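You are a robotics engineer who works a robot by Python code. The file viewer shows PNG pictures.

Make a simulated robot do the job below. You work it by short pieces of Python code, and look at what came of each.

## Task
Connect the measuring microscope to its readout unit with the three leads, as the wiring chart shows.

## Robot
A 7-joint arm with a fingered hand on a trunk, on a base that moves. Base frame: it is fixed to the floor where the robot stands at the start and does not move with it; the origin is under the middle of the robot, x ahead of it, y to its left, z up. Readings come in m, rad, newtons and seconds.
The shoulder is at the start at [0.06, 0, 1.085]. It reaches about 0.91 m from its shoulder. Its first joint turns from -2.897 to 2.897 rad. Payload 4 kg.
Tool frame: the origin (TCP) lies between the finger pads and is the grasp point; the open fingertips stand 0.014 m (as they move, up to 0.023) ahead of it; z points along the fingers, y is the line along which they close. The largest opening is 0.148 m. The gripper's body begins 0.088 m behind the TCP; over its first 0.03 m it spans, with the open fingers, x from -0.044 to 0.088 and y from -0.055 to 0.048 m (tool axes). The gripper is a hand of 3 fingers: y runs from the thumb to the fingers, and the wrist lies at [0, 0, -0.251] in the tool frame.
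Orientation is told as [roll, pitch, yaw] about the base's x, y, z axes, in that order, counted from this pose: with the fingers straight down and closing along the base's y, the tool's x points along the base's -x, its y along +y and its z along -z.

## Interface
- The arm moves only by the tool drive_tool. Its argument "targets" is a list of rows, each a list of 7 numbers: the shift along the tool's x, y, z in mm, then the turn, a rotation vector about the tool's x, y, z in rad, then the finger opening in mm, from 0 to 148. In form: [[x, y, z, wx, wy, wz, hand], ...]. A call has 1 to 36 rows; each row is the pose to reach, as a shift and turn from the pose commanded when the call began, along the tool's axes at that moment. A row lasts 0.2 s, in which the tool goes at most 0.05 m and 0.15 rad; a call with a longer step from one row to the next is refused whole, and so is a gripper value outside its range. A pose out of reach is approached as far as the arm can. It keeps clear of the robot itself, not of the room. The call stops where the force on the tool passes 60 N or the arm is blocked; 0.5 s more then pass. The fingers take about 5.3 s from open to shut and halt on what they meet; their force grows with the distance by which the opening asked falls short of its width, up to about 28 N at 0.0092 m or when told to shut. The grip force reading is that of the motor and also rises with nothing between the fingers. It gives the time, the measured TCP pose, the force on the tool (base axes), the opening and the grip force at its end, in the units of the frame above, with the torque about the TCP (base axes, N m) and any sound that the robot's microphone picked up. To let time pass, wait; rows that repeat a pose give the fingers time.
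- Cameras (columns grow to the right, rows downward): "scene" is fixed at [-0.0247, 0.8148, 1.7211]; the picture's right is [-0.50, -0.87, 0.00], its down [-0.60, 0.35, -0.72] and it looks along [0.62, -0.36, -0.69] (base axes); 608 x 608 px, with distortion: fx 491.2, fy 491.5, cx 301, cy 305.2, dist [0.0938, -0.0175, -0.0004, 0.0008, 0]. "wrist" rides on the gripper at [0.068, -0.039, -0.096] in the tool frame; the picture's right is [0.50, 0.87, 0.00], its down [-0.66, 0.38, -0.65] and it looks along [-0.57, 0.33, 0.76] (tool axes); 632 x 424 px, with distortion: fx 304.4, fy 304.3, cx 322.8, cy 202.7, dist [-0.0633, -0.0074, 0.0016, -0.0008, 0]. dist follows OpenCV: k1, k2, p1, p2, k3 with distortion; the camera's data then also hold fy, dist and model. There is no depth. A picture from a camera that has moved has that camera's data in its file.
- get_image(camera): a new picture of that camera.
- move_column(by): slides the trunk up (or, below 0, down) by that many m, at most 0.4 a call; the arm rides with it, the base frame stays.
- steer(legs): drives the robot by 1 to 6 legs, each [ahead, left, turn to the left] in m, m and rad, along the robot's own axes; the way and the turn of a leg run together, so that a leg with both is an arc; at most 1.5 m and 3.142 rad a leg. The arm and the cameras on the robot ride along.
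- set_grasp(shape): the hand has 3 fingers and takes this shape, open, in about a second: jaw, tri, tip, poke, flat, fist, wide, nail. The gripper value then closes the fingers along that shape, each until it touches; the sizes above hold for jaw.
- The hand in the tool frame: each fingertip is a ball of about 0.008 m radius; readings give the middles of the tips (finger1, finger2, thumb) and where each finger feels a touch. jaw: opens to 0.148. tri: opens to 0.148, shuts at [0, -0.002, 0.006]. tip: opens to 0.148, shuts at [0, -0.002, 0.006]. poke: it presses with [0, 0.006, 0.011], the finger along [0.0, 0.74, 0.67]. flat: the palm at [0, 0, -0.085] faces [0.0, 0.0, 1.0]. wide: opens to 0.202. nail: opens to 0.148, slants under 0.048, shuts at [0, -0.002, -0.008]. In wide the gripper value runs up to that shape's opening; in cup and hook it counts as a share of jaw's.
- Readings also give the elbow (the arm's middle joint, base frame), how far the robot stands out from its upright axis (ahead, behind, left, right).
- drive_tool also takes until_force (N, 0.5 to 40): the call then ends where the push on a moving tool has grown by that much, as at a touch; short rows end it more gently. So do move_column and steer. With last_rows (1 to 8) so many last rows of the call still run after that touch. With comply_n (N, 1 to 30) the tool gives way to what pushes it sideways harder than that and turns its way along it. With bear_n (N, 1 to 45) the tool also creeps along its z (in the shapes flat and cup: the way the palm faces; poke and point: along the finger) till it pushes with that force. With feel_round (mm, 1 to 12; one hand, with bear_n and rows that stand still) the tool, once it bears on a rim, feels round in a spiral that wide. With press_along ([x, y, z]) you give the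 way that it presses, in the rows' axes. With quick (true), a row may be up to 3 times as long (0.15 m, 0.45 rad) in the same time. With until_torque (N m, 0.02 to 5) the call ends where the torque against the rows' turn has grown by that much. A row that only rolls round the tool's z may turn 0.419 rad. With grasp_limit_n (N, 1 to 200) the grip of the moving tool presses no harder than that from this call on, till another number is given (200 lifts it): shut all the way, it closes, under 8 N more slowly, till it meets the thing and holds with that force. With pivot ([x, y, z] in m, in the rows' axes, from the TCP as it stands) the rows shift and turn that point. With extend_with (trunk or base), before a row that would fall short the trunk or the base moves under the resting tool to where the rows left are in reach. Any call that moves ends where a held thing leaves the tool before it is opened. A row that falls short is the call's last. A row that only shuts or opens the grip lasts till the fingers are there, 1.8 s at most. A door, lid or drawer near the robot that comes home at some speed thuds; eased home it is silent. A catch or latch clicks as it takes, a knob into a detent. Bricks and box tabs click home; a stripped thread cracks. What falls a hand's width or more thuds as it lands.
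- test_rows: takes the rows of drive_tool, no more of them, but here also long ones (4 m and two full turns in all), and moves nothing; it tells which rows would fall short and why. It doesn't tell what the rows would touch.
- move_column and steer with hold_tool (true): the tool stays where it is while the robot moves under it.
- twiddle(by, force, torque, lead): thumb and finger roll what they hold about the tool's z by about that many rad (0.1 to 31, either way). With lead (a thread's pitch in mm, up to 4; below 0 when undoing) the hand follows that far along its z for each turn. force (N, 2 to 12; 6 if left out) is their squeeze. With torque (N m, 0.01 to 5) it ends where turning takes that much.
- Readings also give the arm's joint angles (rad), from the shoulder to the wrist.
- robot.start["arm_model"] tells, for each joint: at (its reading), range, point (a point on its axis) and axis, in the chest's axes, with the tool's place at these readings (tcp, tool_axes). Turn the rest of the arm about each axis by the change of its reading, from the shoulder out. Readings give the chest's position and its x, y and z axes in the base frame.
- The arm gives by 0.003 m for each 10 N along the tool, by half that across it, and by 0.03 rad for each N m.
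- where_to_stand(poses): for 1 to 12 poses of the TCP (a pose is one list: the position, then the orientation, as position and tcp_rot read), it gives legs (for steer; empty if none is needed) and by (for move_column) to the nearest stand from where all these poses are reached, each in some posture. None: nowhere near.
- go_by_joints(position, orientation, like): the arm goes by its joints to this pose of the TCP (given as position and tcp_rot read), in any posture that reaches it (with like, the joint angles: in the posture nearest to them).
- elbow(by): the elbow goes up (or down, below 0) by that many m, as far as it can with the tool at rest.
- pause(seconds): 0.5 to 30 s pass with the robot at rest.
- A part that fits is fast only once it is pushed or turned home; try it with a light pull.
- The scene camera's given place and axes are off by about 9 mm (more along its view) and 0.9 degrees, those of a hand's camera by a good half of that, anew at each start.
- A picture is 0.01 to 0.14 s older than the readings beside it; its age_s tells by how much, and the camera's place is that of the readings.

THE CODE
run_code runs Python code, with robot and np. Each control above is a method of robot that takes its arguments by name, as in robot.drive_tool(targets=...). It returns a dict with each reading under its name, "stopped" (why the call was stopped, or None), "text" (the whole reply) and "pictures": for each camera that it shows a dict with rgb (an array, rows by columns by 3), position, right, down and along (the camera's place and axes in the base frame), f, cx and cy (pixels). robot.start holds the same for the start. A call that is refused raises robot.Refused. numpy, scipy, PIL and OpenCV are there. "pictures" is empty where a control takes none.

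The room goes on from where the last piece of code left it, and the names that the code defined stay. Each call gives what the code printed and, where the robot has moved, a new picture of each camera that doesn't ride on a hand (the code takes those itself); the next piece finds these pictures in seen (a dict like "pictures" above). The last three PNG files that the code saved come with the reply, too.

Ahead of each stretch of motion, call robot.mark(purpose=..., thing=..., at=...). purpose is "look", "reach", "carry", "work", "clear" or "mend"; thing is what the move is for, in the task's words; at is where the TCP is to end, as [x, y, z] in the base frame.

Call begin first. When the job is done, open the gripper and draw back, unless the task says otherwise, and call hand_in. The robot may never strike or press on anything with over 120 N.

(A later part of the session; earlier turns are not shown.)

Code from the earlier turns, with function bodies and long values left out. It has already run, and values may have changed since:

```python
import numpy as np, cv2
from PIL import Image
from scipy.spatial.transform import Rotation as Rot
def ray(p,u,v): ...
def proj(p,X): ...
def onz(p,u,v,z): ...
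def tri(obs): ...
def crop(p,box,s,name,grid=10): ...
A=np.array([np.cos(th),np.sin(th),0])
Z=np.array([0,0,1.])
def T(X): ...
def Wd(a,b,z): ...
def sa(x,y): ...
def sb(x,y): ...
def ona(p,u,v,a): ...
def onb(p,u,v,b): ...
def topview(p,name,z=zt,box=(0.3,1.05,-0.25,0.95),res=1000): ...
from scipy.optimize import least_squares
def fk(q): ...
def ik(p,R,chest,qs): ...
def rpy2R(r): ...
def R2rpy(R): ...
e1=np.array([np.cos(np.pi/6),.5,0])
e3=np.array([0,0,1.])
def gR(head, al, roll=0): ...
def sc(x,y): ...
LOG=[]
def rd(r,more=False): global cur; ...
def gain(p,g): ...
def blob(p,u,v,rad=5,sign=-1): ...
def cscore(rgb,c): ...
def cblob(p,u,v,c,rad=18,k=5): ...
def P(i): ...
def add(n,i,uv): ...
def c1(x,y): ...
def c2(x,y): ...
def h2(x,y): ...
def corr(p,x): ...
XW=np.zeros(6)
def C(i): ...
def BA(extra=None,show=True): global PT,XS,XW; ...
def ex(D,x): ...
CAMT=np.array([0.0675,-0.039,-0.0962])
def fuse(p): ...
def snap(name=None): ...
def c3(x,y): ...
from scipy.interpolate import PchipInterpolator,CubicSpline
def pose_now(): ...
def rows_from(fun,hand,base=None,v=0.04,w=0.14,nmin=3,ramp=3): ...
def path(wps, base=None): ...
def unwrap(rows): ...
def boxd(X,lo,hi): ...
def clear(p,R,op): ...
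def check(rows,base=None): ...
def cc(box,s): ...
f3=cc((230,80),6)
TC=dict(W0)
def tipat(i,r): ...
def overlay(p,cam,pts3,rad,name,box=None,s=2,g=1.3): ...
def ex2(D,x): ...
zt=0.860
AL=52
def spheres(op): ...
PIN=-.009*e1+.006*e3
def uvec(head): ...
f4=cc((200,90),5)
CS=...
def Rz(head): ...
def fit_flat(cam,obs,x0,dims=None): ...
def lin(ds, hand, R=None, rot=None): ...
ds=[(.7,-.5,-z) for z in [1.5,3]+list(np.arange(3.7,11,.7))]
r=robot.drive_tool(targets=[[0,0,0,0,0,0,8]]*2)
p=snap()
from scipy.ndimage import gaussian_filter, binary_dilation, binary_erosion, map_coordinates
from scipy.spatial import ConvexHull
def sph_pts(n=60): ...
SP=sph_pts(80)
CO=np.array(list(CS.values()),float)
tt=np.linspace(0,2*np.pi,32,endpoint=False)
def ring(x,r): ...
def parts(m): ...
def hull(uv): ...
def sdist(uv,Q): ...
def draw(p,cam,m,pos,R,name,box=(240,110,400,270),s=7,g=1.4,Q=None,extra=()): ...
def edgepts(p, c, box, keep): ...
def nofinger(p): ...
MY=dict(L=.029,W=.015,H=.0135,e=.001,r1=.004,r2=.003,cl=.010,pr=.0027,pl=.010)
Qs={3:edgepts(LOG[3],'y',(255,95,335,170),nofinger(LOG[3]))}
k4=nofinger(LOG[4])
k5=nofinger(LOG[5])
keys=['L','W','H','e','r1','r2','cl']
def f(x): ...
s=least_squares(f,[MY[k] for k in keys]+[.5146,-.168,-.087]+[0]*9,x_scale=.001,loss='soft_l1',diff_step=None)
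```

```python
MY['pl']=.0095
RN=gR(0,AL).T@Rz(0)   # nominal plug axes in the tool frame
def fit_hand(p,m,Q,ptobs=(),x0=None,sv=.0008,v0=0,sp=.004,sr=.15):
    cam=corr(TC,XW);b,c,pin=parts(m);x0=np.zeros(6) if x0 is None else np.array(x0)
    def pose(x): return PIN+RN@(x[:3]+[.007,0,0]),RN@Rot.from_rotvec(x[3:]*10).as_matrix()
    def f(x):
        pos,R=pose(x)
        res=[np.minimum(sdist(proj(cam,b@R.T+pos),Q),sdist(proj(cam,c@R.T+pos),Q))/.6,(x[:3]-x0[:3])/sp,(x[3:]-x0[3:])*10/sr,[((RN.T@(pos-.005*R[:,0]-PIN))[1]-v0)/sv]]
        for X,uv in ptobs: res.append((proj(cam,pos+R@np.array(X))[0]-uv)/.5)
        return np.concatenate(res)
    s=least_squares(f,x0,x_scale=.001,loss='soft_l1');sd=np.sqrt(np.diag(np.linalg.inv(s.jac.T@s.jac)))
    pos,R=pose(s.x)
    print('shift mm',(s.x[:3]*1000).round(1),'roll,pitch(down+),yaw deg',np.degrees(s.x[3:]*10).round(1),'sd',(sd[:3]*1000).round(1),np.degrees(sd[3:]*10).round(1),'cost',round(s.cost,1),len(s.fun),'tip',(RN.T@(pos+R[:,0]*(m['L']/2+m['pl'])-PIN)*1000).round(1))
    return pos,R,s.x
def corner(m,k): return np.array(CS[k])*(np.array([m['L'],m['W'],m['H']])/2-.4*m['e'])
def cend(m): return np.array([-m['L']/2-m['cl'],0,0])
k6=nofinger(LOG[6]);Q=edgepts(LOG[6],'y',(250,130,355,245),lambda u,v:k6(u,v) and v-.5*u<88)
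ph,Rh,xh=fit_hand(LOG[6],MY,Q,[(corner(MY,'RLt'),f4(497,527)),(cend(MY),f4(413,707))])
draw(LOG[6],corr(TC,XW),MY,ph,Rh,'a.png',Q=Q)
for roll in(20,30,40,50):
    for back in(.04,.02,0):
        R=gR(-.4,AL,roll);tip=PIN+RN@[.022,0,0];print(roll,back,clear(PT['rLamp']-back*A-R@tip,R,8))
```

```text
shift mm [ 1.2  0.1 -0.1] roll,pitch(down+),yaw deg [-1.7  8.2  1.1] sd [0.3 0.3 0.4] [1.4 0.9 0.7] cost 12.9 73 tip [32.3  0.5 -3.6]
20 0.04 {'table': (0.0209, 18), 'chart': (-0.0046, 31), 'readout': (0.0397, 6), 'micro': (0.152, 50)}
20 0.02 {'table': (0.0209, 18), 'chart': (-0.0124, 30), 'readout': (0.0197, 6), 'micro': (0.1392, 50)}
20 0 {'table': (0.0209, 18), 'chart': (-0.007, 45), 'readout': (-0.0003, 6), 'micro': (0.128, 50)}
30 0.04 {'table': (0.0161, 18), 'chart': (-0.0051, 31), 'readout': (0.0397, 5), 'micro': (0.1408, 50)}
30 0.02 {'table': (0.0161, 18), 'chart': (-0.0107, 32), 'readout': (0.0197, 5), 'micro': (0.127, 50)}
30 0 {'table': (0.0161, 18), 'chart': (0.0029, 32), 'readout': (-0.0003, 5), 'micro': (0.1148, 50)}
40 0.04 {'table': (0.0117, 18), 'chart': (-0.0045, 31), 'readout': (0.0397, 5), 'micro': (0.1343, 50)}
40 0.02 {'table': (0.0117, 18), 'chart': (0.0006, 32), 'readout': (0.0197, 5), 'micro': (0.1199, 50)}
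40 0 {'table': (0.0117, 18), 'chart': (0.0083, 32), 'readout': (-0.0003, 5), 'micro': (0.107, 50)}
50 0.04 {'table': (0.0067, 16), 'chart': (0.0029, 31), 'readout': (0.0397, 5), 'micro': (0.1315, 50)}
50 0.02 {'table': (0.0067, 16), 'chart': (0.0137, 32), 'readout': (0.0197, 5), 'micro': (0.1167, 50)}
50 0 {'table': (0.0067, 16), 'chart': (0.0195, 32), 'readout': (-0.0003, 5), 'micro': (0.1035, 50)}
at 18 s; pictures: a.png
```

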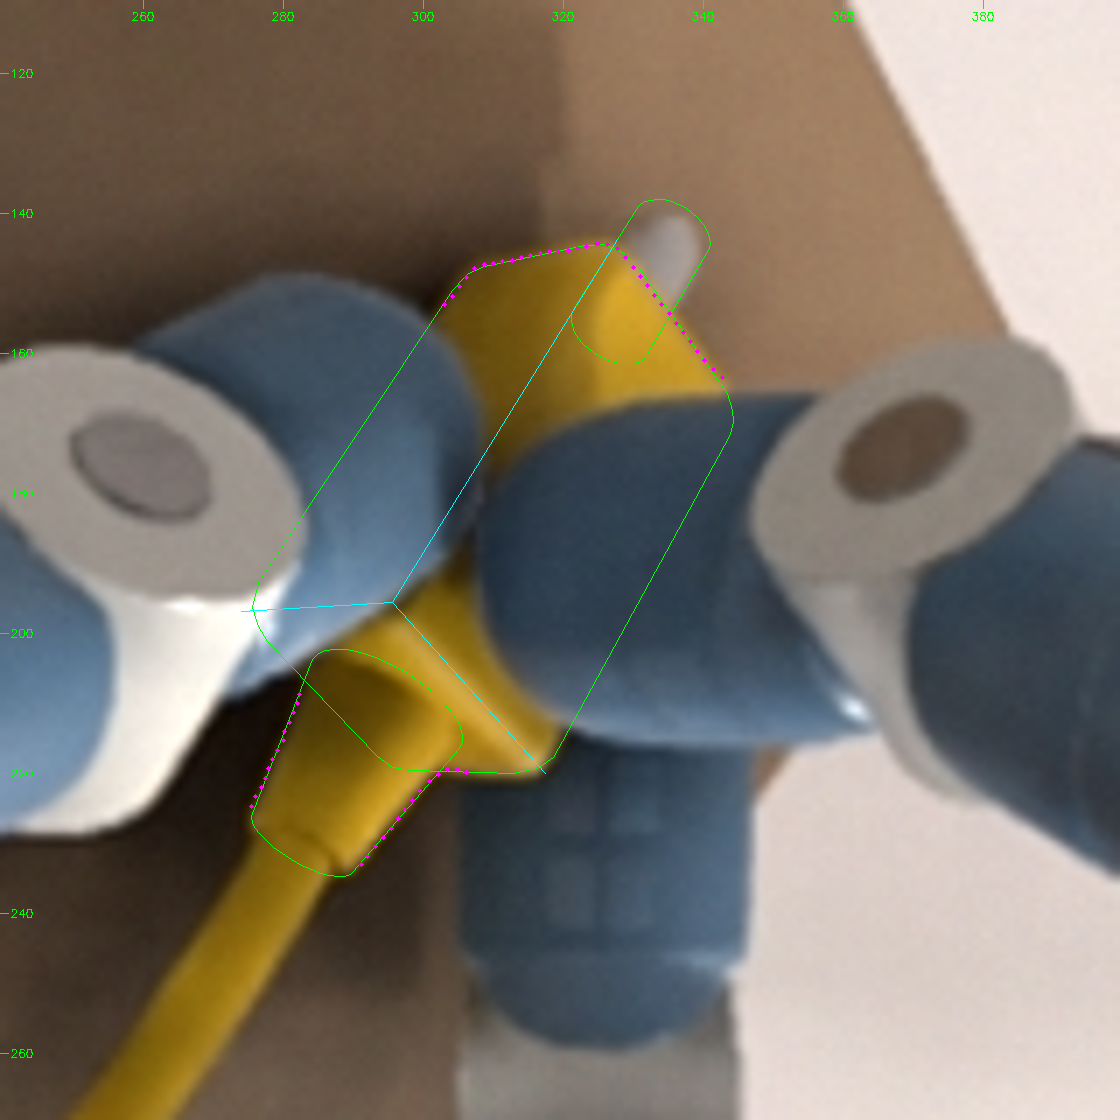

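```python
BOXP=False
def spheres(op):
    r=op/2000+.008;S=[]
    for ang in(30,150,-90):
        e=np.array([np.cos(np.radians(ang)),np.sin(np.radians(ang)),0]);rr=r;dz=0
        if op<16: rr,dz=((.004,-.005) if ang==30 else (.014,-.001))
        ch=[(.041,-.085),(np.interp(rr,[.008,.025,.082],[.041,.053,.067]),-.040),(np.interp(rr,[.008,.025,.082],[.023,.040,.078]),-.0096+dz/2),(rr,.006+dz)]
        for (a0,z0),(a1,z1) in zip(ch[:-1],ch[1:]):
            for s in(0,.5): S.append([*(e*(a0+(a1-a0)*s)+[0,0,z0+(z1-z0)*s]),.0095])
        S.append([*(e*rr+[0,0,.006+dz]),.008])
    for ang in range(0,360,15):
        c,s=np.cos(np.radians(ang)),np.sin(np.radians(ang));k=max(abs(c),abs(s)) if BOXP else 1
        for z in(-.090,-.101,-.111,-.122,-.132): S.append([.040*c/k,.044*s/k,z,.004])
    for z in(-.15,-.16,-.17,-.19,-.21): S.append([0,0,z,.030])
    S+= [[0,0,-.251,.04],[*(CAMT+[.004,-.002,-.006]),.02]]
    return np.array(S)
for al in(30,35,40,45,50,55,60):
  for roll in(30,40,50,60):
    out=[]
    for BOXP in(False,True):
        R=gR(-.4,al,roll);fr=PIN+gR(0,al).T@Rz(0)@[.023,0,0]
        cs=[clear(PT['rLamp']-back*A-R@fr,R,op) for back,op in((.014,8),(0,8),(0,27))]
        out.append({k:round(min(c[k][0] for c in cs)*1000) for k in('table','chart','readout')})
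    print(al,roll,out[0],out[1]['chart'],out[1]['table'],'closed readout',cs[1]['readout'],'table',cs[1]['table'])
BOXP=False
```

```text
30 30 {'table': 18, 'chart': 14, 'readout': -20} 4 18 closed readout (-0.0083, 2) table (0.0235, 19)
30 40 {'table': 14, 'chart': 32, 'readout': -20} 19 14 closed readout (-0.0084, 2) table (0.0196, 18)
30 50 {'table': 9, 'chart': 46, 'readout': -20} 36 9 closed readout (-0.0084, 2) table (0.0152, 18)
30 60 {'table': 4, 'chart': 56, 'readout': -20} 52 4 closed readout (-0.0085, 2) table (0.0098, 16)
35 30 {'table': 17, 'chart': 9, 'readout': -16} -2 17 closed readout (-0.0037, 4) table (0.0231, 19)
35 40 {'table': 13, 'chart': 26, 'readout': -16} 12 13 closed readout (-0.0038, 4) table (0.0187, 18)
35 50 {'table': 8, 'chart': 41, 'readout': -16} 29 8 closed readout (-0.0038, 4) table (0.0144, 18)
35 60 {'table': 4, 'chart': 50, 'readout': -16} 44 4 closed readout (-0.0038, 4) table (0.0082, 16)
40 30 {'table': 17, 'chart': 4, 'readout': -13} -5 17 closed readout (-0.0008, 4) table (0.0223, 18)
40 40 {'table': 12, 'chart': 20, 'readout': -13} 6 12 closed readout (-0.0008, 4) table (0.0178, 18)
40 50 {'table': 7, 'chart': 34, 'readout': -13} 22 7 closed readout (-0.0008, 4) table (0.0136, 18)
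40 60 {'table': 2, 'chart': 44, 'readout': -13} 38 2 closed readout (-0.0009, 4) table (0.0065, 16)
45 30 {'table': 15, 'chart': -1, 'readout': -9} -4 15 closed readout (0.0023, 4) table (0.0211, 18)
45 40 {'table': 10, 'chart': 13, 'readout': -9} 0 10 closed readout (0.0022, 4) table (0.0168, 18)
45 50 {'table': 6, 'chart': 27, 'readout': -9} 16 6 closed readout (0.0022, 4) table (0.0119, 16)
45 60 {'table': 0, 'chart': 38, 'readout': -9} 31 0 closed readout (0.0022, 4) table (0.0047, 16)
50 30 {'table': 14, 'chart': -3, 'readout': -6} -4 14 closed readout (0.0054, 4) table (0.02, 18)
50 40 {'table': 9, 'chart': 7, 'readout': -6} -4 9 closed readout (0.0053, 4) table (0.0158, 18)
50 50 {'table': 5, 'chart': 20, 'readout': -6} 9 5 closed readout (0.0053, 4) table (0.0095, 16)
50 60 {'table': -2, 'chart': 31, 'readout': -6} 23 -2 closed readout (0.0053, 4) table (0.0028, 16)
55 30 {'table': 13, 'chart': -2, 'readout': -4} -5 13 closed readout (0.0086, 4) table (0.0187, 18)
55 40 {'table': 8, 'chart': 2, 'readout': -4} -5 8 closed readout (0.0085, 4) table (0.0137, 16)
55 50 {'table': 2, 'chart': 13, 'readout': -4} 2 2 closed readout (0.0085, 4) table (0.007, 16)
55 60 {'table': -4, 'chart': 23, 'readout': -4} 15 -4 closed readout (0.0085, 4) table (0.0009, 16)
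60 30 {'table': 11, 'chart': -4, 'readout': -2} -5 11 closed readout (0.0109, 5) table (0.0173, 16)
60 40 {'table': 6, 'chart': -2, 'readout': -2} -4 6 closed readout (0.0109, 5) table (0.0106, 16)
60 50 {'table': -1, 'chart': 6, 'readout': -2} -4 -1 closed readout (0.0108, 5) table (0.0044, 16)
60 60 {'table': -6, 'chart': 14, 'readout': -2} 8 -6 closed readout (0.0108, 5) table (-0.0011, 16)
at 18 s; pictures: none, as the robot has not moved
```

```python
robot.mark(purpose='reach',thing='yellow lead, right plug (seat it level in the pinch)',at=list(Wd(.515,-.161,.876)))
p0,R0_=pose_now();PV=-.006*e1+.0048*e3;rows=[]
vv=np.cross(Z,uvec(-88))
for k in range(1,8):
    s=k/7;R=Rot.from_rotvec(vv*np.radians(6)*s).as_matrix()@R0_
    p_=p0+R0_@PV-R@PV-[0,0,.0035*s]
    rows.append([float(x) for x in[*(R0_.T@(p_-p0)*1000),*Rot.from_matrix(R0_.T@R).as_rotvec(),8]])
print(np.degrees(np.arccos(-R[2,2])))
r=robot.drive_tool(targets=rows,until_force=8);rd(r);p=snap()
k6=nofinger(p);Q=edgepts(p,'y',(250,130,365,245),lambda u,v:k6(u,v) and v-.5*u<84)
ph,Rh,xh=fit_hand(p,MY,Q)
draw(p,corr(TC,XW),MY,ph,Rh,'a.png',Q=Q);print('lean',np.degrees(np.arccos(-p['R'][2,2])))
```

```text
46.1989866775387
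t 19.6 stop None T [ 0.5142 -0.1621  0.8796] F(a,b,z) [0.1 0.4 7.7] tq [-0.16, -0.02, -0.02] w 0.0152 gf 22.0
   fingertips: [[0.0023, 0.0022, -0.0004], [-0.0125, 0.0075, 0.0054], [-0.0001, -0.0132, 0.0049]]
   touch: [[0.0006, 0.0011, 0.0078], [-0.0109, 0.004, 0.0052], [-0.0025, -0.0102, 0.0046]]
   joint angles: [0.129, 0.417, -0.422, 1.812, -0.887, 0.567, 2.609]
pic 7
shift mm [ 1.7 -0.  -0.4] roll,pitch(down+),yaw deg [-0.7 -3.3  1.9] sd [0.3 0.3 0.4] [1.4 1.4 0.9] cost 4.0 62 tip [33.   0.8  1. ]
lean 46.49435475322981
at 20 s; pictures: scene, a.png
```

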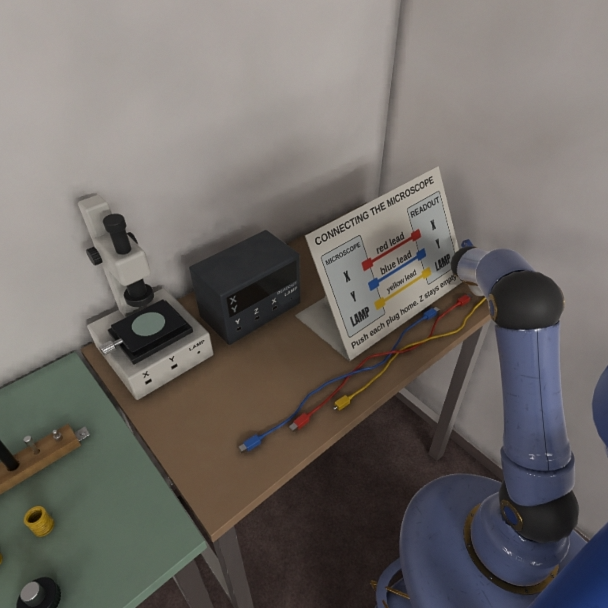

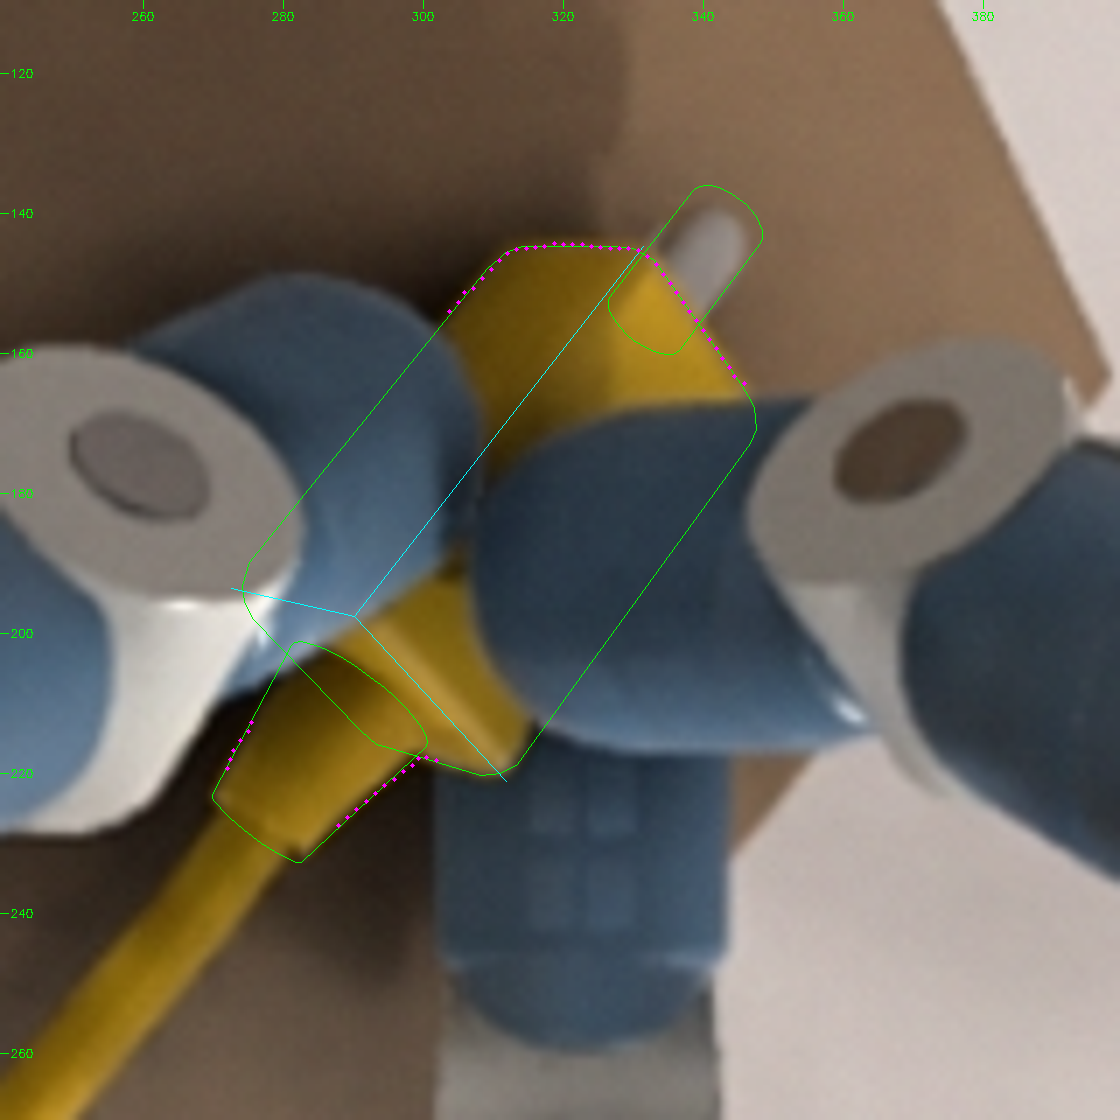

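```python
def carry_rows(wps,hand,lift=3,v=.035,w=.12,dz=.007):
    p0,R0_=pose_now();pl=p0+[0,0,dz*lift]
    rows=lin([(0,0,dz*1000*(k+1)) for k in range(lift)],hand)
    r2=rows_from(path(wps,(pl,R0_)),hand,(pl,R0_),v=v,w=w)
    off=np.array(rows[-1][:3]) if lift else np.zeros(3)
    return unwrap(rows+[[*(float(x) for x in np.array(r[:3])+off),*r[3:]] for r in r2])
rows=carry_rows([[0,0,0,-88,46.5,0],[.514,-.135,.95,-88,46.5,0],[.52,.02,1.02,-75,47,0],[.545,.24,1.03,-40,48,10],[.63,.355,.98,-10,49,25],[.73,.325,.925,-.4,49,42]],8)
print(len(rows));c=check(rows[3:]);t=robot.test_rows(targets=rows)['text'];print(t)
if c>.01 and t.startswith('every'):
    robot.mark(purpose='carry',thing='yellow lead plug to readout LAMP socket',at=list(Wd(.78,.273,.904)))
    r=robot.drive_tool(targets=rows);rd(r);p=snap()
    crop(gain(p,1.5),(0,0,632,424),2,'a.png',50)
```

```text
27
clearance {'table': (0.0344, 13, 0), 'chart': (0.0296, 9, 22), 'readout': (0.0584, 4, 23), 'micro': (0.1142, 147, 23)}
every row is in reach
fingertips at the last pose, as now bent (base frame): [[0.662, 0.453, 0.926], [0.662, 0.436, 0.927], [0.659, 0.454, 0.91]]
t 25.6 stop None T [0.7307 0.3262 0.9234] F(a,b,z) [-0.5 -0.2  0.4] tq [-0.01, -0.02, 0.02] w 0.0159 gf 23.1
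   fingertips: [[0.0026, 0.0027, 0.0007], [-0.0125, 0.0075, 0.0054], [-0.0001, -0.0132, 0.0049]]
   touch: [[-0.0006, 0.0034, 0.0087], [-0.0092, 0.0037, 0.0054], [-0.0022, -0.0103, 0.0047]]
   joint angles: [-0.421, 0.328, 0.143, 1.929, -1.541, 0.787, 2.229]
pic 8
at 26 s; pictures: scene, a.png
```

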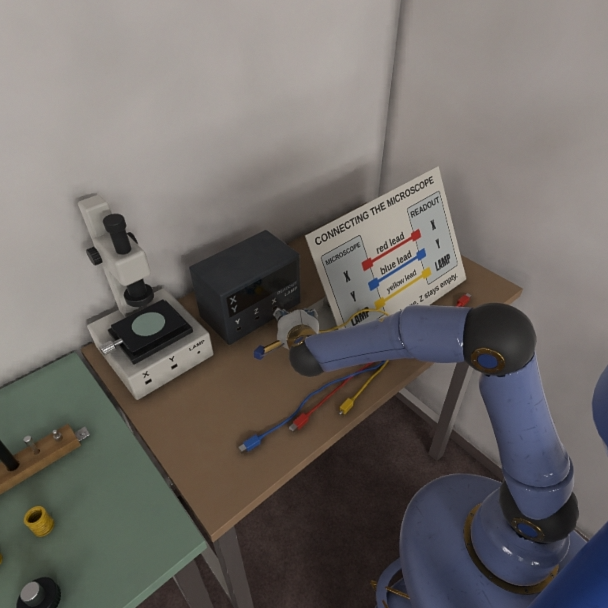

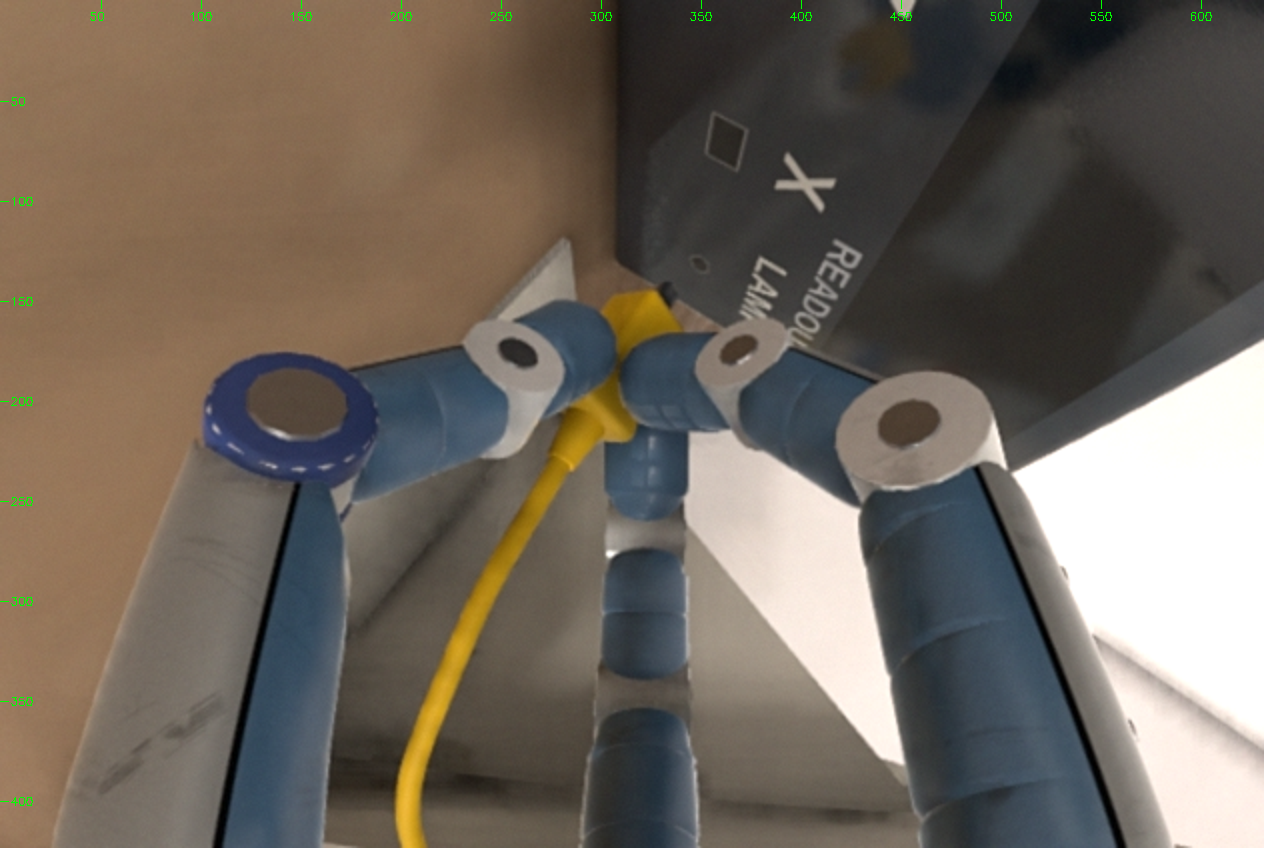

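```python
p=LOG[8];k6=nofinger(p);Q=edgepts(p,'y',(250,130,365,245),lambda u,v:k6(u,v) and v-.5*u<85)
ph,Rh,xh=fit_hand(p,MY,Q)
draw(p,corr(TC,XW),MY,ph,Rh,'a.png',Q=Q)
crop(gain(p,2.5),(270,40,430,170),8,'b.png',10)
for n in('rX','rLamp','foot'): print(n,proj(C(8),PT[n]))
crop(seen['scene'],(220,270,500,470),4,'c.png',20)
```

```text
shift mm [ 4.7 -3.  -6.2] roll,pitch(down+),yaw deg [1.6 5.7 2.6] sd [0.4 0.4 0.6] [1.6 1.7 1.2] cost 79.9 73 tip [35.9 -1.9 -8.6]
rX [[360.7914  68.6263]]
rLamp [[347.8279 130.3109]]
foot [[284.0826 121.9825]]
at 26 s; pictures: a.png, b.png, c.png
```

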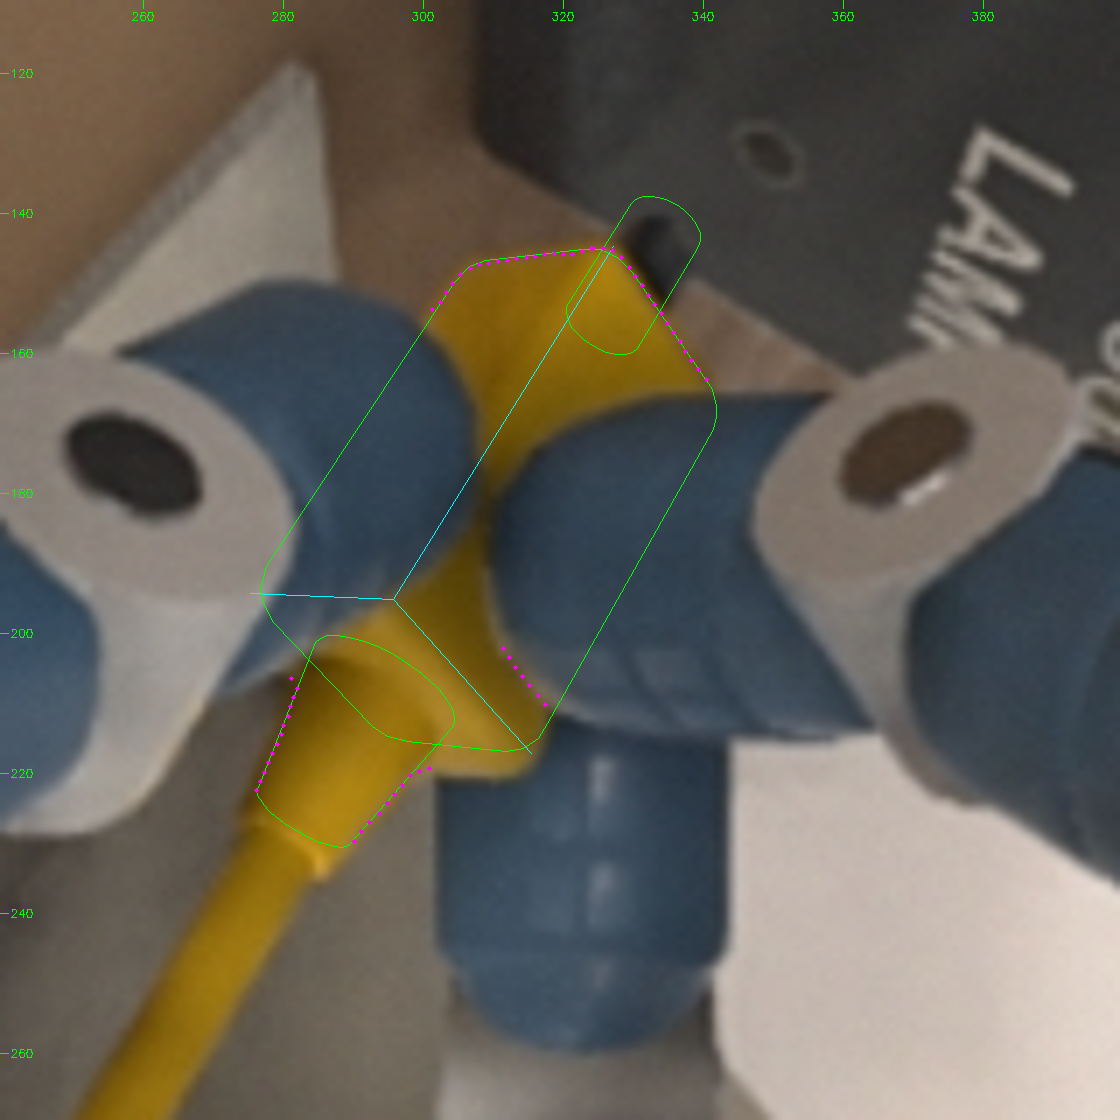

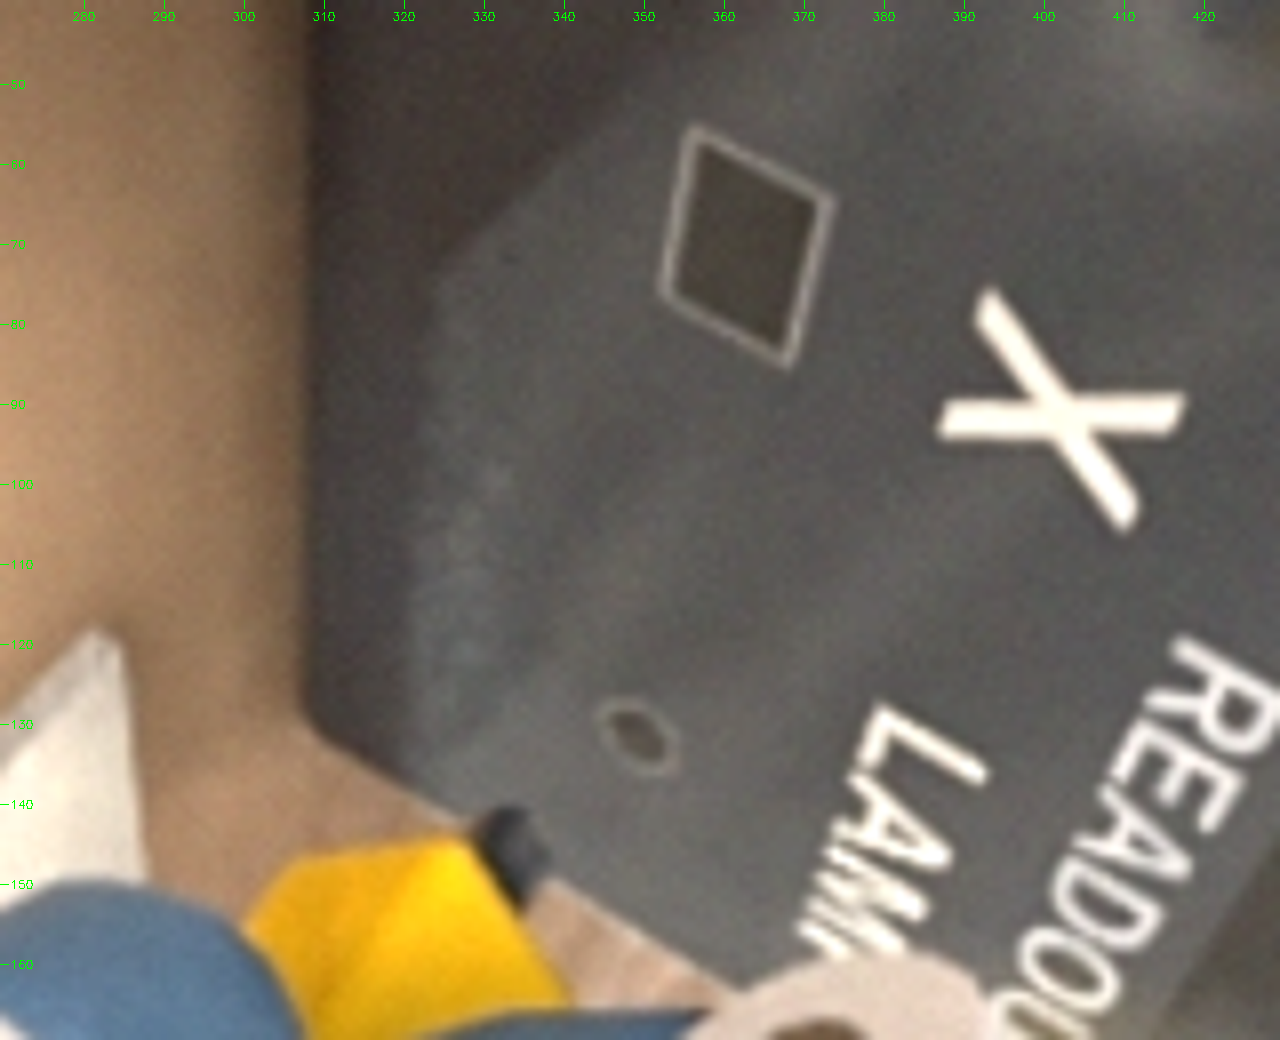

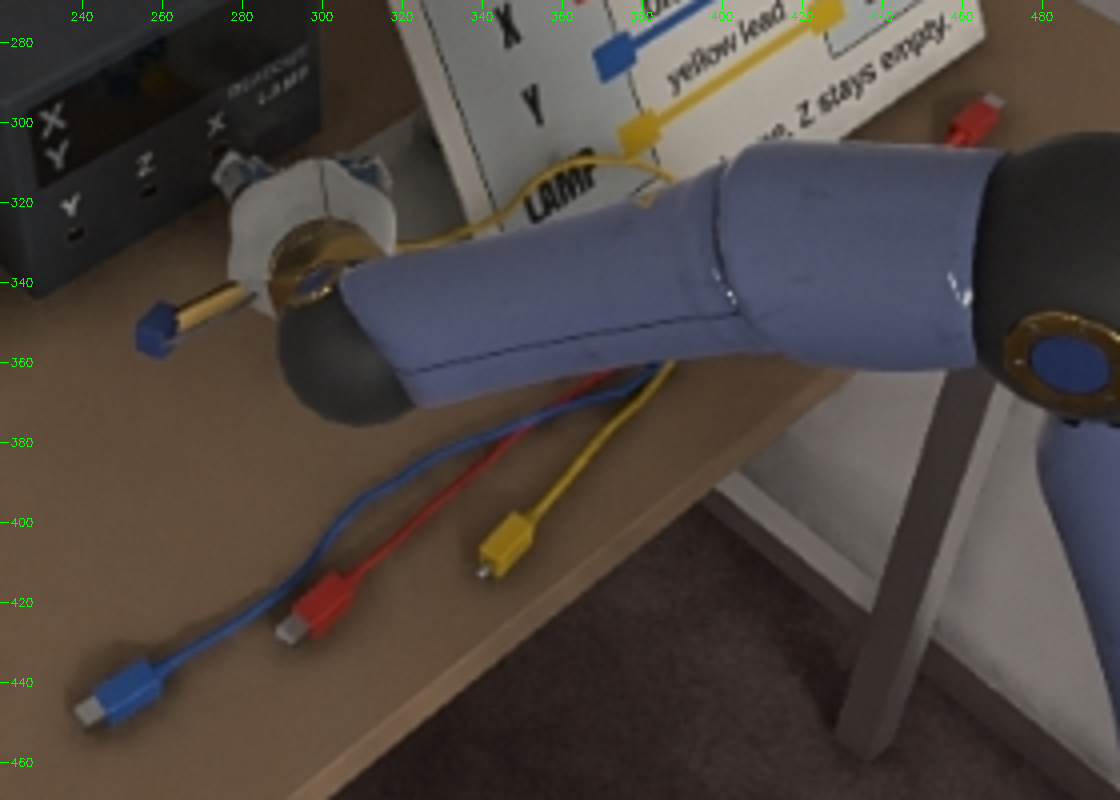

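```python
f7=cc((240,110),7);f8=cc((270,40),8)
Q=edgepts(p,'y',(250,130,365,245),lambda u,v:k6(u,v) and v-.5*u<88 and not(u>305 and 175<v<215));Q=np.r_[Q,[f7(460,775),f7(485,775),f7(510,775),f7(535,755),f7(545,738)]]
ph,Rh,xh=fit_hand(p,MY,Q,[(cend(MY),f7(285,851))])
draw(p,corr(TC,XW),MY,ph,Rh,'a.png',Q=Q)
cs=[f8(694,128),f8(831,202),f8(789,364),f8(663,295)]
add('rX',8,np.mean(cs,0)+[0,.2]);add('rLamp',8,f8(638,737))
add('qX',8,f8(1060,415));add('qX',2,blob(LOG[2],*c2(545,483),7,1));add('qX',1,blob(LOG[1],*c1(400,266),5,1));add('qX','s',sa(856,563))
def ex3(D,x): return np.r_[ex2(D,x),(D['tablecorner'][2]-.8595)/.001]
BA(ex3)
for c in cs: print(T(ona(C(8),*c,T(PT['rX'])[0])))
```

```text
shift mm [ 2.5 -1.5 -3.3] roll,pitch(down+),yaw deg [2.  4.8 3.1] sd [0.4 0.4 0.7] [1.4 1.5 1.1] cost 26.9 76 tip [33.8 -0.1 -5.3]
XW [-0.0022 -0.0077  0.0005  0.0022 -0.0023  0.0079] sd [0.0014 0.0018 0.0015 0.0004 0.0005 0.0007]
XS [-0.0017 -0.0087  0.0132  0.0035  0.0076 -0.0052] cost 18.19311279705765 239
mX [0.808  0.6487 0.8973] {'s': [0.1, 0.0], 0: [-0.0, 0.2], 1: [-0.3, -0.3], 2: [0.3, 0.1]}
mY [0.8076 0.5885 0.8974] {'s': [0.0, -0.1], 0: [-0.0, 0.2], 1: [-0.3, -0.3], 2: [0.3, 0.1]}
mL [0.8071 0.5283 0.8974] {'s': [0.0, -0.0], 0: [-0.1, 0.2], 1: [-0.3, -0.3], 2: [0.3, 0.0]}
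rY [0.8062 0.4211 0.8981] {'s': [0.1, -0.1], 0: [0.4, 0.3], 1: [-0.5, -0.3], 2: [0.2, 0.0]}
rZ [0.8059 0.3692 0.8981] {'s': [-0.1, 0.1], 0: [0.1, 0.2], 1: [-0.4, -0.3], 2: [0.2, -0.0]}
rX [0.8057 0.3173 0.8981] {'s': [-0.2, 0.1], 1: [-0.5, -0.3], 2: [0.2, 0.0], 8: [-0.0, -0.1]}
rLamp [0.8049 0.2653 0.8981] {1: [-0.5, -0.1], 2: [0.2, -0.0], 8: [-0.0, -0.1]}
bL [0.5675 0.5609 0.8675] {'s': [-0.3, -0.2], 0: [-0.0, 0.2], 1: [-0.3, -0.8], 2: [0.2, 0.1]}
rL [0.5417 0.4574 0.8675] {'s': [-0.3, -0.0], 0: [-0.0, 0.4], 1: [-0.4, -0.7], 2: [0.2, 0.0]}
yL [0.5195 0.3646 0.8665] {'s': [-0.7, -0.1], 0: [0.1, 0.5], 1: [-0.6, -0.8], 2: [0.2, -0.1]}
bR [0.5652 0.0302 0.8674] {'s': [-0.1, -0.0], 0: [0.2, 0.2]}
rR [ 0.5411 -0.0678  0.8673] {'s': [0.1, -0.3], 0: [0.4, 0.3]}
yR [ 0.5148 -0.1635  0.8665] {'s': [-0.3, -0.3], 0: [0.3, 0.1]}
chartBL [0.5881 0.2763 0.8656] {'s': [-0.0, 0.4], 0: [0.3, 0.5], 1: [-0.7, -0.6], 2: [0.1, 0.2]}
chartBR [ 0.5853 -0.1435  0.8656] {'s': [0.3, 0.0], 0: [0.6, 0.2], 3: [0.5, -0.0]}
tablecorner [ 0.4743 -0.2227  0.8592] {'s': [0.4, -0.4], 0: [0.3, 0.5], 3: [0.2, 0.1]}
foot [0.7781 0.277  0.8664] {'s': [-0.2, -0.0], 1: [-0.3, -0.5], 2: [0.1, 0.1]}
chartTL [0.7351 0.2777 1.1286] {'s': [0.0, 0.4], 1: [-0.7, -0.1]}
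dispX [0.8077 0.4246 0.99  ] {'s': [-0.2, -0.1], 0: [0.3, 0.5], 1: [-0.5, -0.4], 2: [0.1, -0.2]}
qdot [ 0.5961 -0.1123  0.8857] {3: [0.7, 0.0], 0: [0.4, 0.5]}
yFL [ 0.5231 -0.1801  0.8749] {3: [0.3, 0.1], 0: [0.1, 0.6]}
yFR [ 0.5086 -0.1804  0.8749] {3: [0.3, -0.0], 0: [0.5, 0.4]}
yRR [ 0.5078 -0.152   0.8749] {3: [0.3, -0.1], 0: [0.3, 0.3]}
yRL [ 0.5219 -0.1525  0.875 ] {3: [0.1, -0.0], 0: [-0.2, -0.1]}
qX [0.806  0.3173 0.9213] {8: [0.0, -0.1], 2: [0.2, 0.1], 1: [-0.5, -0.4], 's': [0.1, 0.1]}
[0.8057 0.3241 0.8931]
[0.8057 0.3239 0.9032]
[0.8057 0.3101 0.903 ]
[0.8057 0.3101 0.893 ]
at 26 s; pictures: a.png
```

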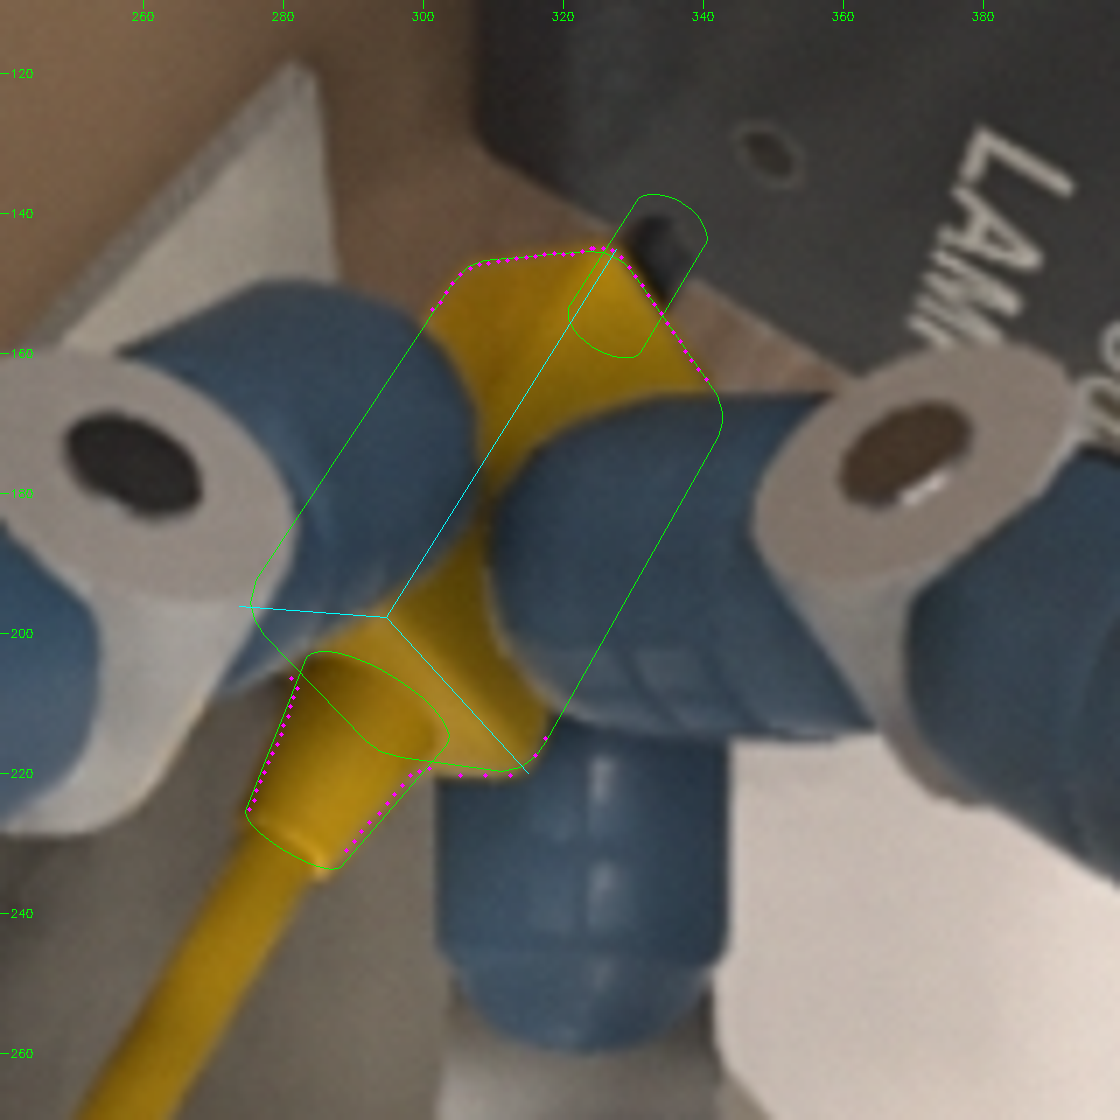

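```python
def fit_hand(p,m,Q,ptobs=(),x0=None,sv=.0003,v0=0,sp=.004,sr=.15):
    cam=corr(TC,XW);b,c,pin=parts(m);x0=np.zeros(6) if x0 is None else np.array(x0)[:6]
    def pose(x): return PIN+RN@(x[:3]+[.007,0,0]),RN@Rot.from_rotvec(x[3:6]*10).as_matrix()
    def f(x):
        pos,R=pose(x)
        res=[(np.minimum(sdist(proj(cam,b@R.T+pos),Q),sdist(proj(cam,c@R.T+pos),Q))-x[6]*1000)/.6,(x[:3]-x0[:3])/sp,(x[3:6]-x0[3:])*10/sr,[((RN.T@(pos-.005*R[:,0]-PIN))[1]-v0)/sv,x[6]*1000/.7]]
        for X,uv in ptobs: res.append((proj(cam,pos+R@np.array(X))[0]-uv)/.5)
        return np.concatenate(res)
    s=least_squares(f,np.r_[x0,0],x_scale=.001,loss='soft_l1');sd=np.sqrt(np.diag(np.linalg.inv(s.jac.T@s.jac)))
    pos,R=pose(s.x)
    print('shift mm',(s.x[:3]*1000).round(1),'roll,pitch(down+),yaw deg',np.degrees(s.x[3:6]*10).round(1),'sd',(sd[:3]*1000).round(1),np.degrees(sd[3:6]*10).round(1),'bias',round(s.x[6]*1000,2),'cost',round(s.cost,1),len(s.fun),'tip',(RN.T@(pos+R[:,0]*(m['L']/2+m['pl'])-PIN)*1000).round(1))
    return pos,R,s.x
ph,Rh,xh=fit_hand(p,MY,Q,[(cend(MY),f7(285,851))])
draw(p,corr(TC,XW),MY,ph,Rh,'a.png',Q=Q)
HS=-.45
def Rplug(roll=0,yaw=0,pitch=0):
    return Rz(HS+yaw)@Rot.from_euler('y',pitch,degrees=True).as_matrix()@Rot.from_euler('x',-roll,degrees=True).as_matrix()
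def tcp_for(tipw,Rp,m):
    R=Rp@Rh.T;return tipw-R@(ph+Rh[:,0]*(m['L']/2+m['pl'])),R
US=uvec(HS);VS=np.cross(Z,US)
for roll in(40,45,50,55):
  for yaw,pitch in((0,0),(-2,0),(-3,1),(-4,0),(-4,2)):
    out=[]
    for BOXP in(False,True):
        cs=[clear(*tcp_for(PT['rLamp']-back*US,Rplug(roll,yaw,pitch),MY),op) for back,op in((.004,8),(0,8),(-.0095,8),(-.006,24))]
        out.append([round(c['chart'][0]*1000) for c in cs])
    print(roll,yaw,pitch,'chart',out,'table',[round(c['table'][0]*1000) for c in cs],'readout',[round(c['readout'][0]*1000) for c in cs])
BOXP=True
```

```text
shift mm [0.5 1.  0.4] roll,pitch(down+),yaw deg [1.9 4.7 3.2] sd [0.5 0.6 0.9] [1.5 1.3 0.9] bias -1.07 cost 12.8 77 tip [31.8  2.4 -1.6]
40 0 0 chart [[6, 8, 10, 9], [-5, -3, -4, -4]] table [11, 11, 11, 7] readout [23, 19, 9, 1]
40 -2 0 chart [[10, 12, 16, 14], [-4, -3, 1, 1]] table [11, 11, 11, 7] readout [22, 18, 8, 0]
40 -3 1 chart [[13, 14, 18, 17], [-1, -1, 3, 3]] table [12, 12, 12, 8] readout [21, 17, 8, 0]
40 -4 0 chart [[16, 17, 21, 20], [1, 2, 6, 5]] table [11, 11, 11, 7] readout [21, 17, 8, 0]
40 -4 2 chart [[15, 16, 20, 19], [1, 2, 6, 5]] table [14, 14, 14, 10] readout [20, 16, 7, -1]
45 0 0 chart [[11, 13, 16, 15], [-1, -1, 3, 3]] table [8, 8, 8, 4] readout [23, 19, 9, 1]
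45 -2 0 chart [[16, 18, 22, 20], [4, 4, 8, 6]] table [8, 8, 8, 4] readout [22, 18, 8, 0]
45 -3 1 chart [[19, 20, 24, 22], [6, 6, 11, 9]] table [9, 9, 9, 5] readout [21, 17, 8, 0]
45 -4 0 chart [[21, 22, 27, 25], [7, 9, 13, 11]] table [8, 8, 8, 4] readout [21, 17, 8, 0]
45 -4 2 chart [[21, 22, 26, 25], [7, 9, 12, 11]] table [10, 10, 10, 6] readout [20, 16, 7, -1]
50 0 0 chart [[16, 18, 22, 20], [6, 6, 10, 8]] table [4, 4, 4, 0] readout [23, 19, 9, 1]
50 -2 0 chart [[21, 23, 27, 26], [9, 11, 15, 13]] table [4, 4, 4, 0] readout [22, 18, 8, 0]
50 -3 1 chart [[24, 25, 30, 28], [11, 13, 17, 15]] table [6, 6, 6, 2] readout [21, 17, 7, 0]
50 -4 0 chart [[26, 28, 32, 30], [13, 15, 19, 18]] table [4, 4, 4, 0] readout [21, 17, 7, 0]
50 -4 2 chart [[26, 27, 32, 30], [13, 15, 19, 18]] table [7, 7, 7, 3] readout [20, 16, 6, -1]
55 0 0 chart [[21, 22, 26, 25], [11, 13, 16, 15]] table [1, 1, 1, -3] readout [23, 19, 9, 1]
55 -2 0 chart [[26, 27, 32, 30], [15, 17, 21, 20]] table [1, 1, 1, -3] readout [22, 18, 8, 0]
55 -3 1 chart [[28, 30, 34, 32], [17, 19, 24, 22]] table [3, 3, 3, -2] readout [21, 17, 7, 0]
55 -4 0 chart [[30, 33, 37, 35], [20, 21, 26, 25]] table [1, 1, 1, -3] readout [21, 17, 7, 0]
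55 -4 2 chart [[30, 32, 36, 34], [20, 21, 26, 24]] table [4, 4, 4, 0] readout [20, 16, 6, -1]
at 26 s; pictures: a.png
```

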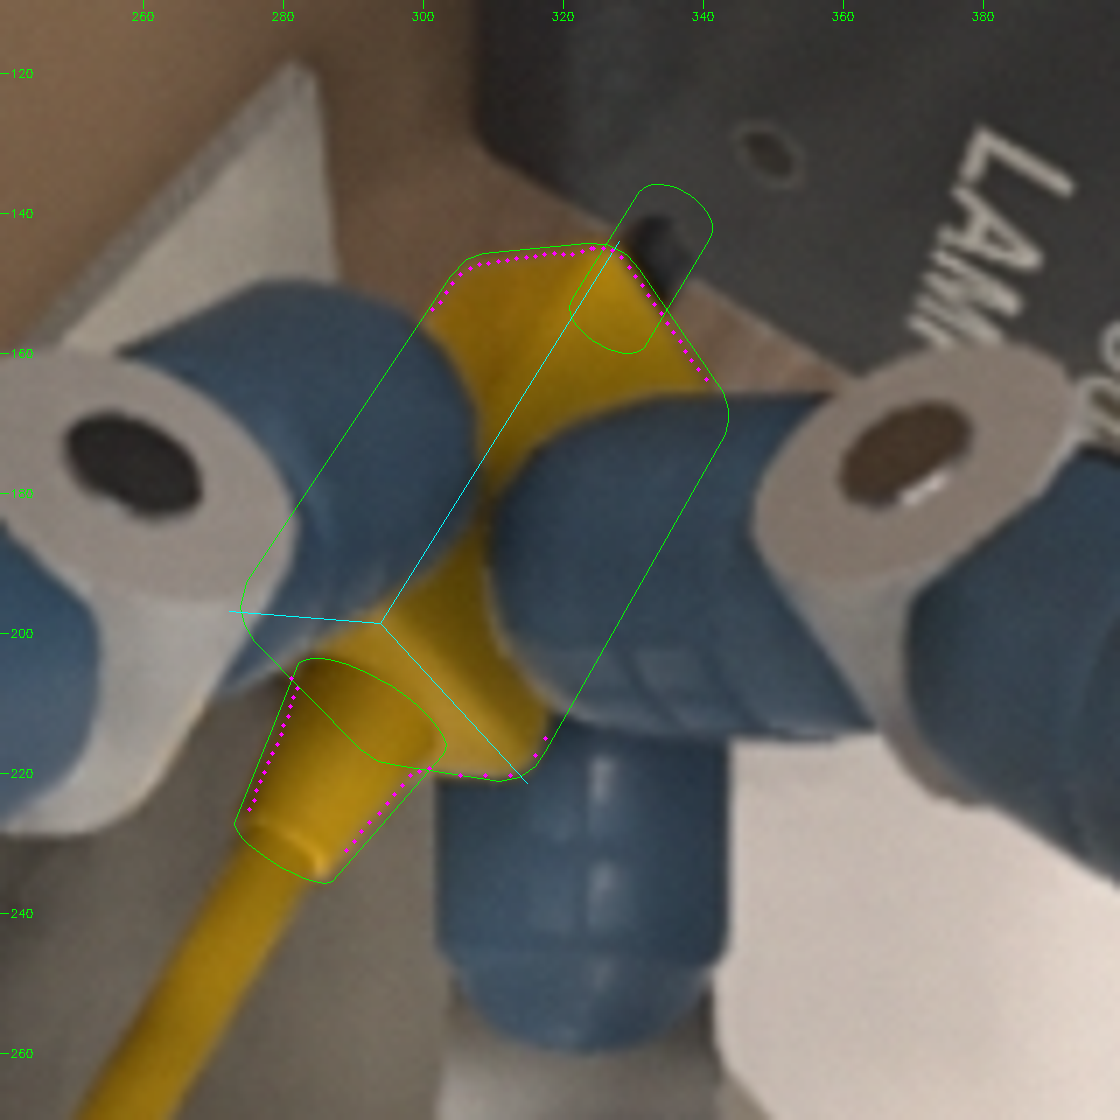

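```python
ph,Rh,xh=fit_hand(p,MY,Q,[(cend(MY),f7(285,851)),(corner(MY,'RLt'),f7(395,612))],x0=[.0012,.0001,-.0004,*(np.radians([-1,7.5,1.5])/10)],sp=.001,sr=.025)
def goto_fun(pts,R1,base=None):
    p0,R0_=base if base is not None else pose_now();w=np.array([p0]+list(pts))
    d=np.r_[0,np.cumsum(np.linalg.norm(np.diff(w,axis=0),axis=1)+1e-6)];f=PchipInterpolator(d/d[-1],w);e=Rot.from_matrix(R0_.T@R1).as_rotvec()
    sr=d[-2]/d[-1] if len(pts)>1 else 1
    return lambda s:(f(s),R0_@Rot.from_rotvec(e*min(1,s/sr)).as_matrix())
RP=Rplug(46,-1.5,.5)
p1,R1=tcp_for(PT['rLamp']-.006*US,RP,MY)
rows=rows_from(goto_fun([p1-.008*US+.018*VS+.006*Z,p1],R1),8,v=.013,w=.05);print(len(rows))
if check(rows)>.002:
    r=robot.drive_tool(targets=rows);rd(r);p=snap()
    def circ(cam,X,rad): return proj(cam,np.array([X+rad*(np.cos(t)*VS+np.sin(t)*Z) for t in tt]))
    draw(p,corr(TC,XW),MY,ph,Rh,'a.png',box=(280,90,420,200),s=8,g=2.5,extra=[circ(C(len(LOG)-1),PT['rLamp'],.0033)])
    crop(gain(p,2.5),(280,90,420,200),8,'b.png',10)
    crop(gain(p,1.5),(0,0,632,424),2,'c.png',50)
```

```text
shift mm [ 0.9  0.7 -0.1] roll,pitch(down+),yaw deg [2.  6.1 2.1] sd [0.4 0.4 0.6] [1.2 0.6 0.5] bias -0.89 cost 17.7 79 tip [32.1  1.6 -2.7]
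8
clearance {'table': (0.0073, 16, 7), 'chart': (0.0012, 69, 7), 'readout': (0.025, 5, 7), 'micro': (0.1089, 147, 2)}
at 26 s; pictures: none, as the robot has not moved
```

```python
RP=Rplug(48,-2,1)
p1,R1=tcp_for(PT['rLamp']-.005*US,RP,MY)
rows=rows_from(goto_fun([p1-.008*US+.018*VS+.006*Z,p1],R1),8,v=.013,w=.05);print(len(rows))
def circ(cam,X,rad): return proj(cam,np.array([X+rad*(np.cos(t)*VS+np.sin(t)*Z) for t in tt]))
if check(rows)>.002:
    r=robot.drive_tool(targets=rows);rd(r);p=snap();print('aim',T(p1),'is',T(p['tcp']),Rot.from_matrix(p['R']@R1.T).as_rotvec())
    draw(p,corr(TC,XW),MY,ph,Rh,'a.png',box=(280,90,420,200),s=8,g=2.5,extra=[circ(C(len(LOG)-1),PT['rLamp'],.0033)])
    crop(gain(p,2.5),(280,90,420,200),8,'b.png',10)
    crop(gain(p,1.5),(0,0,632,424),2,'c.png',50)
```

```text
8
clearance {'table': (0.0067, 16, 7), 'chart': (0.0041, 68, 7), 'readout': (0.0237, 5, 7), 'micro': (0.1075, 147, 2)}
t 27.8 stop None T [0.7676 0.2725 0.9055] F(a,b,z) [-0.5  0.7  0.6] tq [0.03, 0.01, -0.02] w 0.0154 gf 22.9
   fingertips: [[0.0028, 0.0023, 0.0014], [-0.0112, 0.0088, 0.0049], [-0.0001, -0.0132, 0.0049]]
   touch: [[-0.0015, 0.0025, 0.0088], [-0.0079, 0.0042, 0.0055], [-0.0022, -0.01, 0.0056]]
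   joint angles: [-0.377, 0.443, 0.056, 1.963, -1.988, 0.81, 2.517]
pic 9
aim [0.7677 0.2742 0.9054] is [0.7686 0.2725 0.9049] [-0.0043  0.0011 -0.0035]
at 28 s; pictures: scene, a.png, b.png, c.png
```

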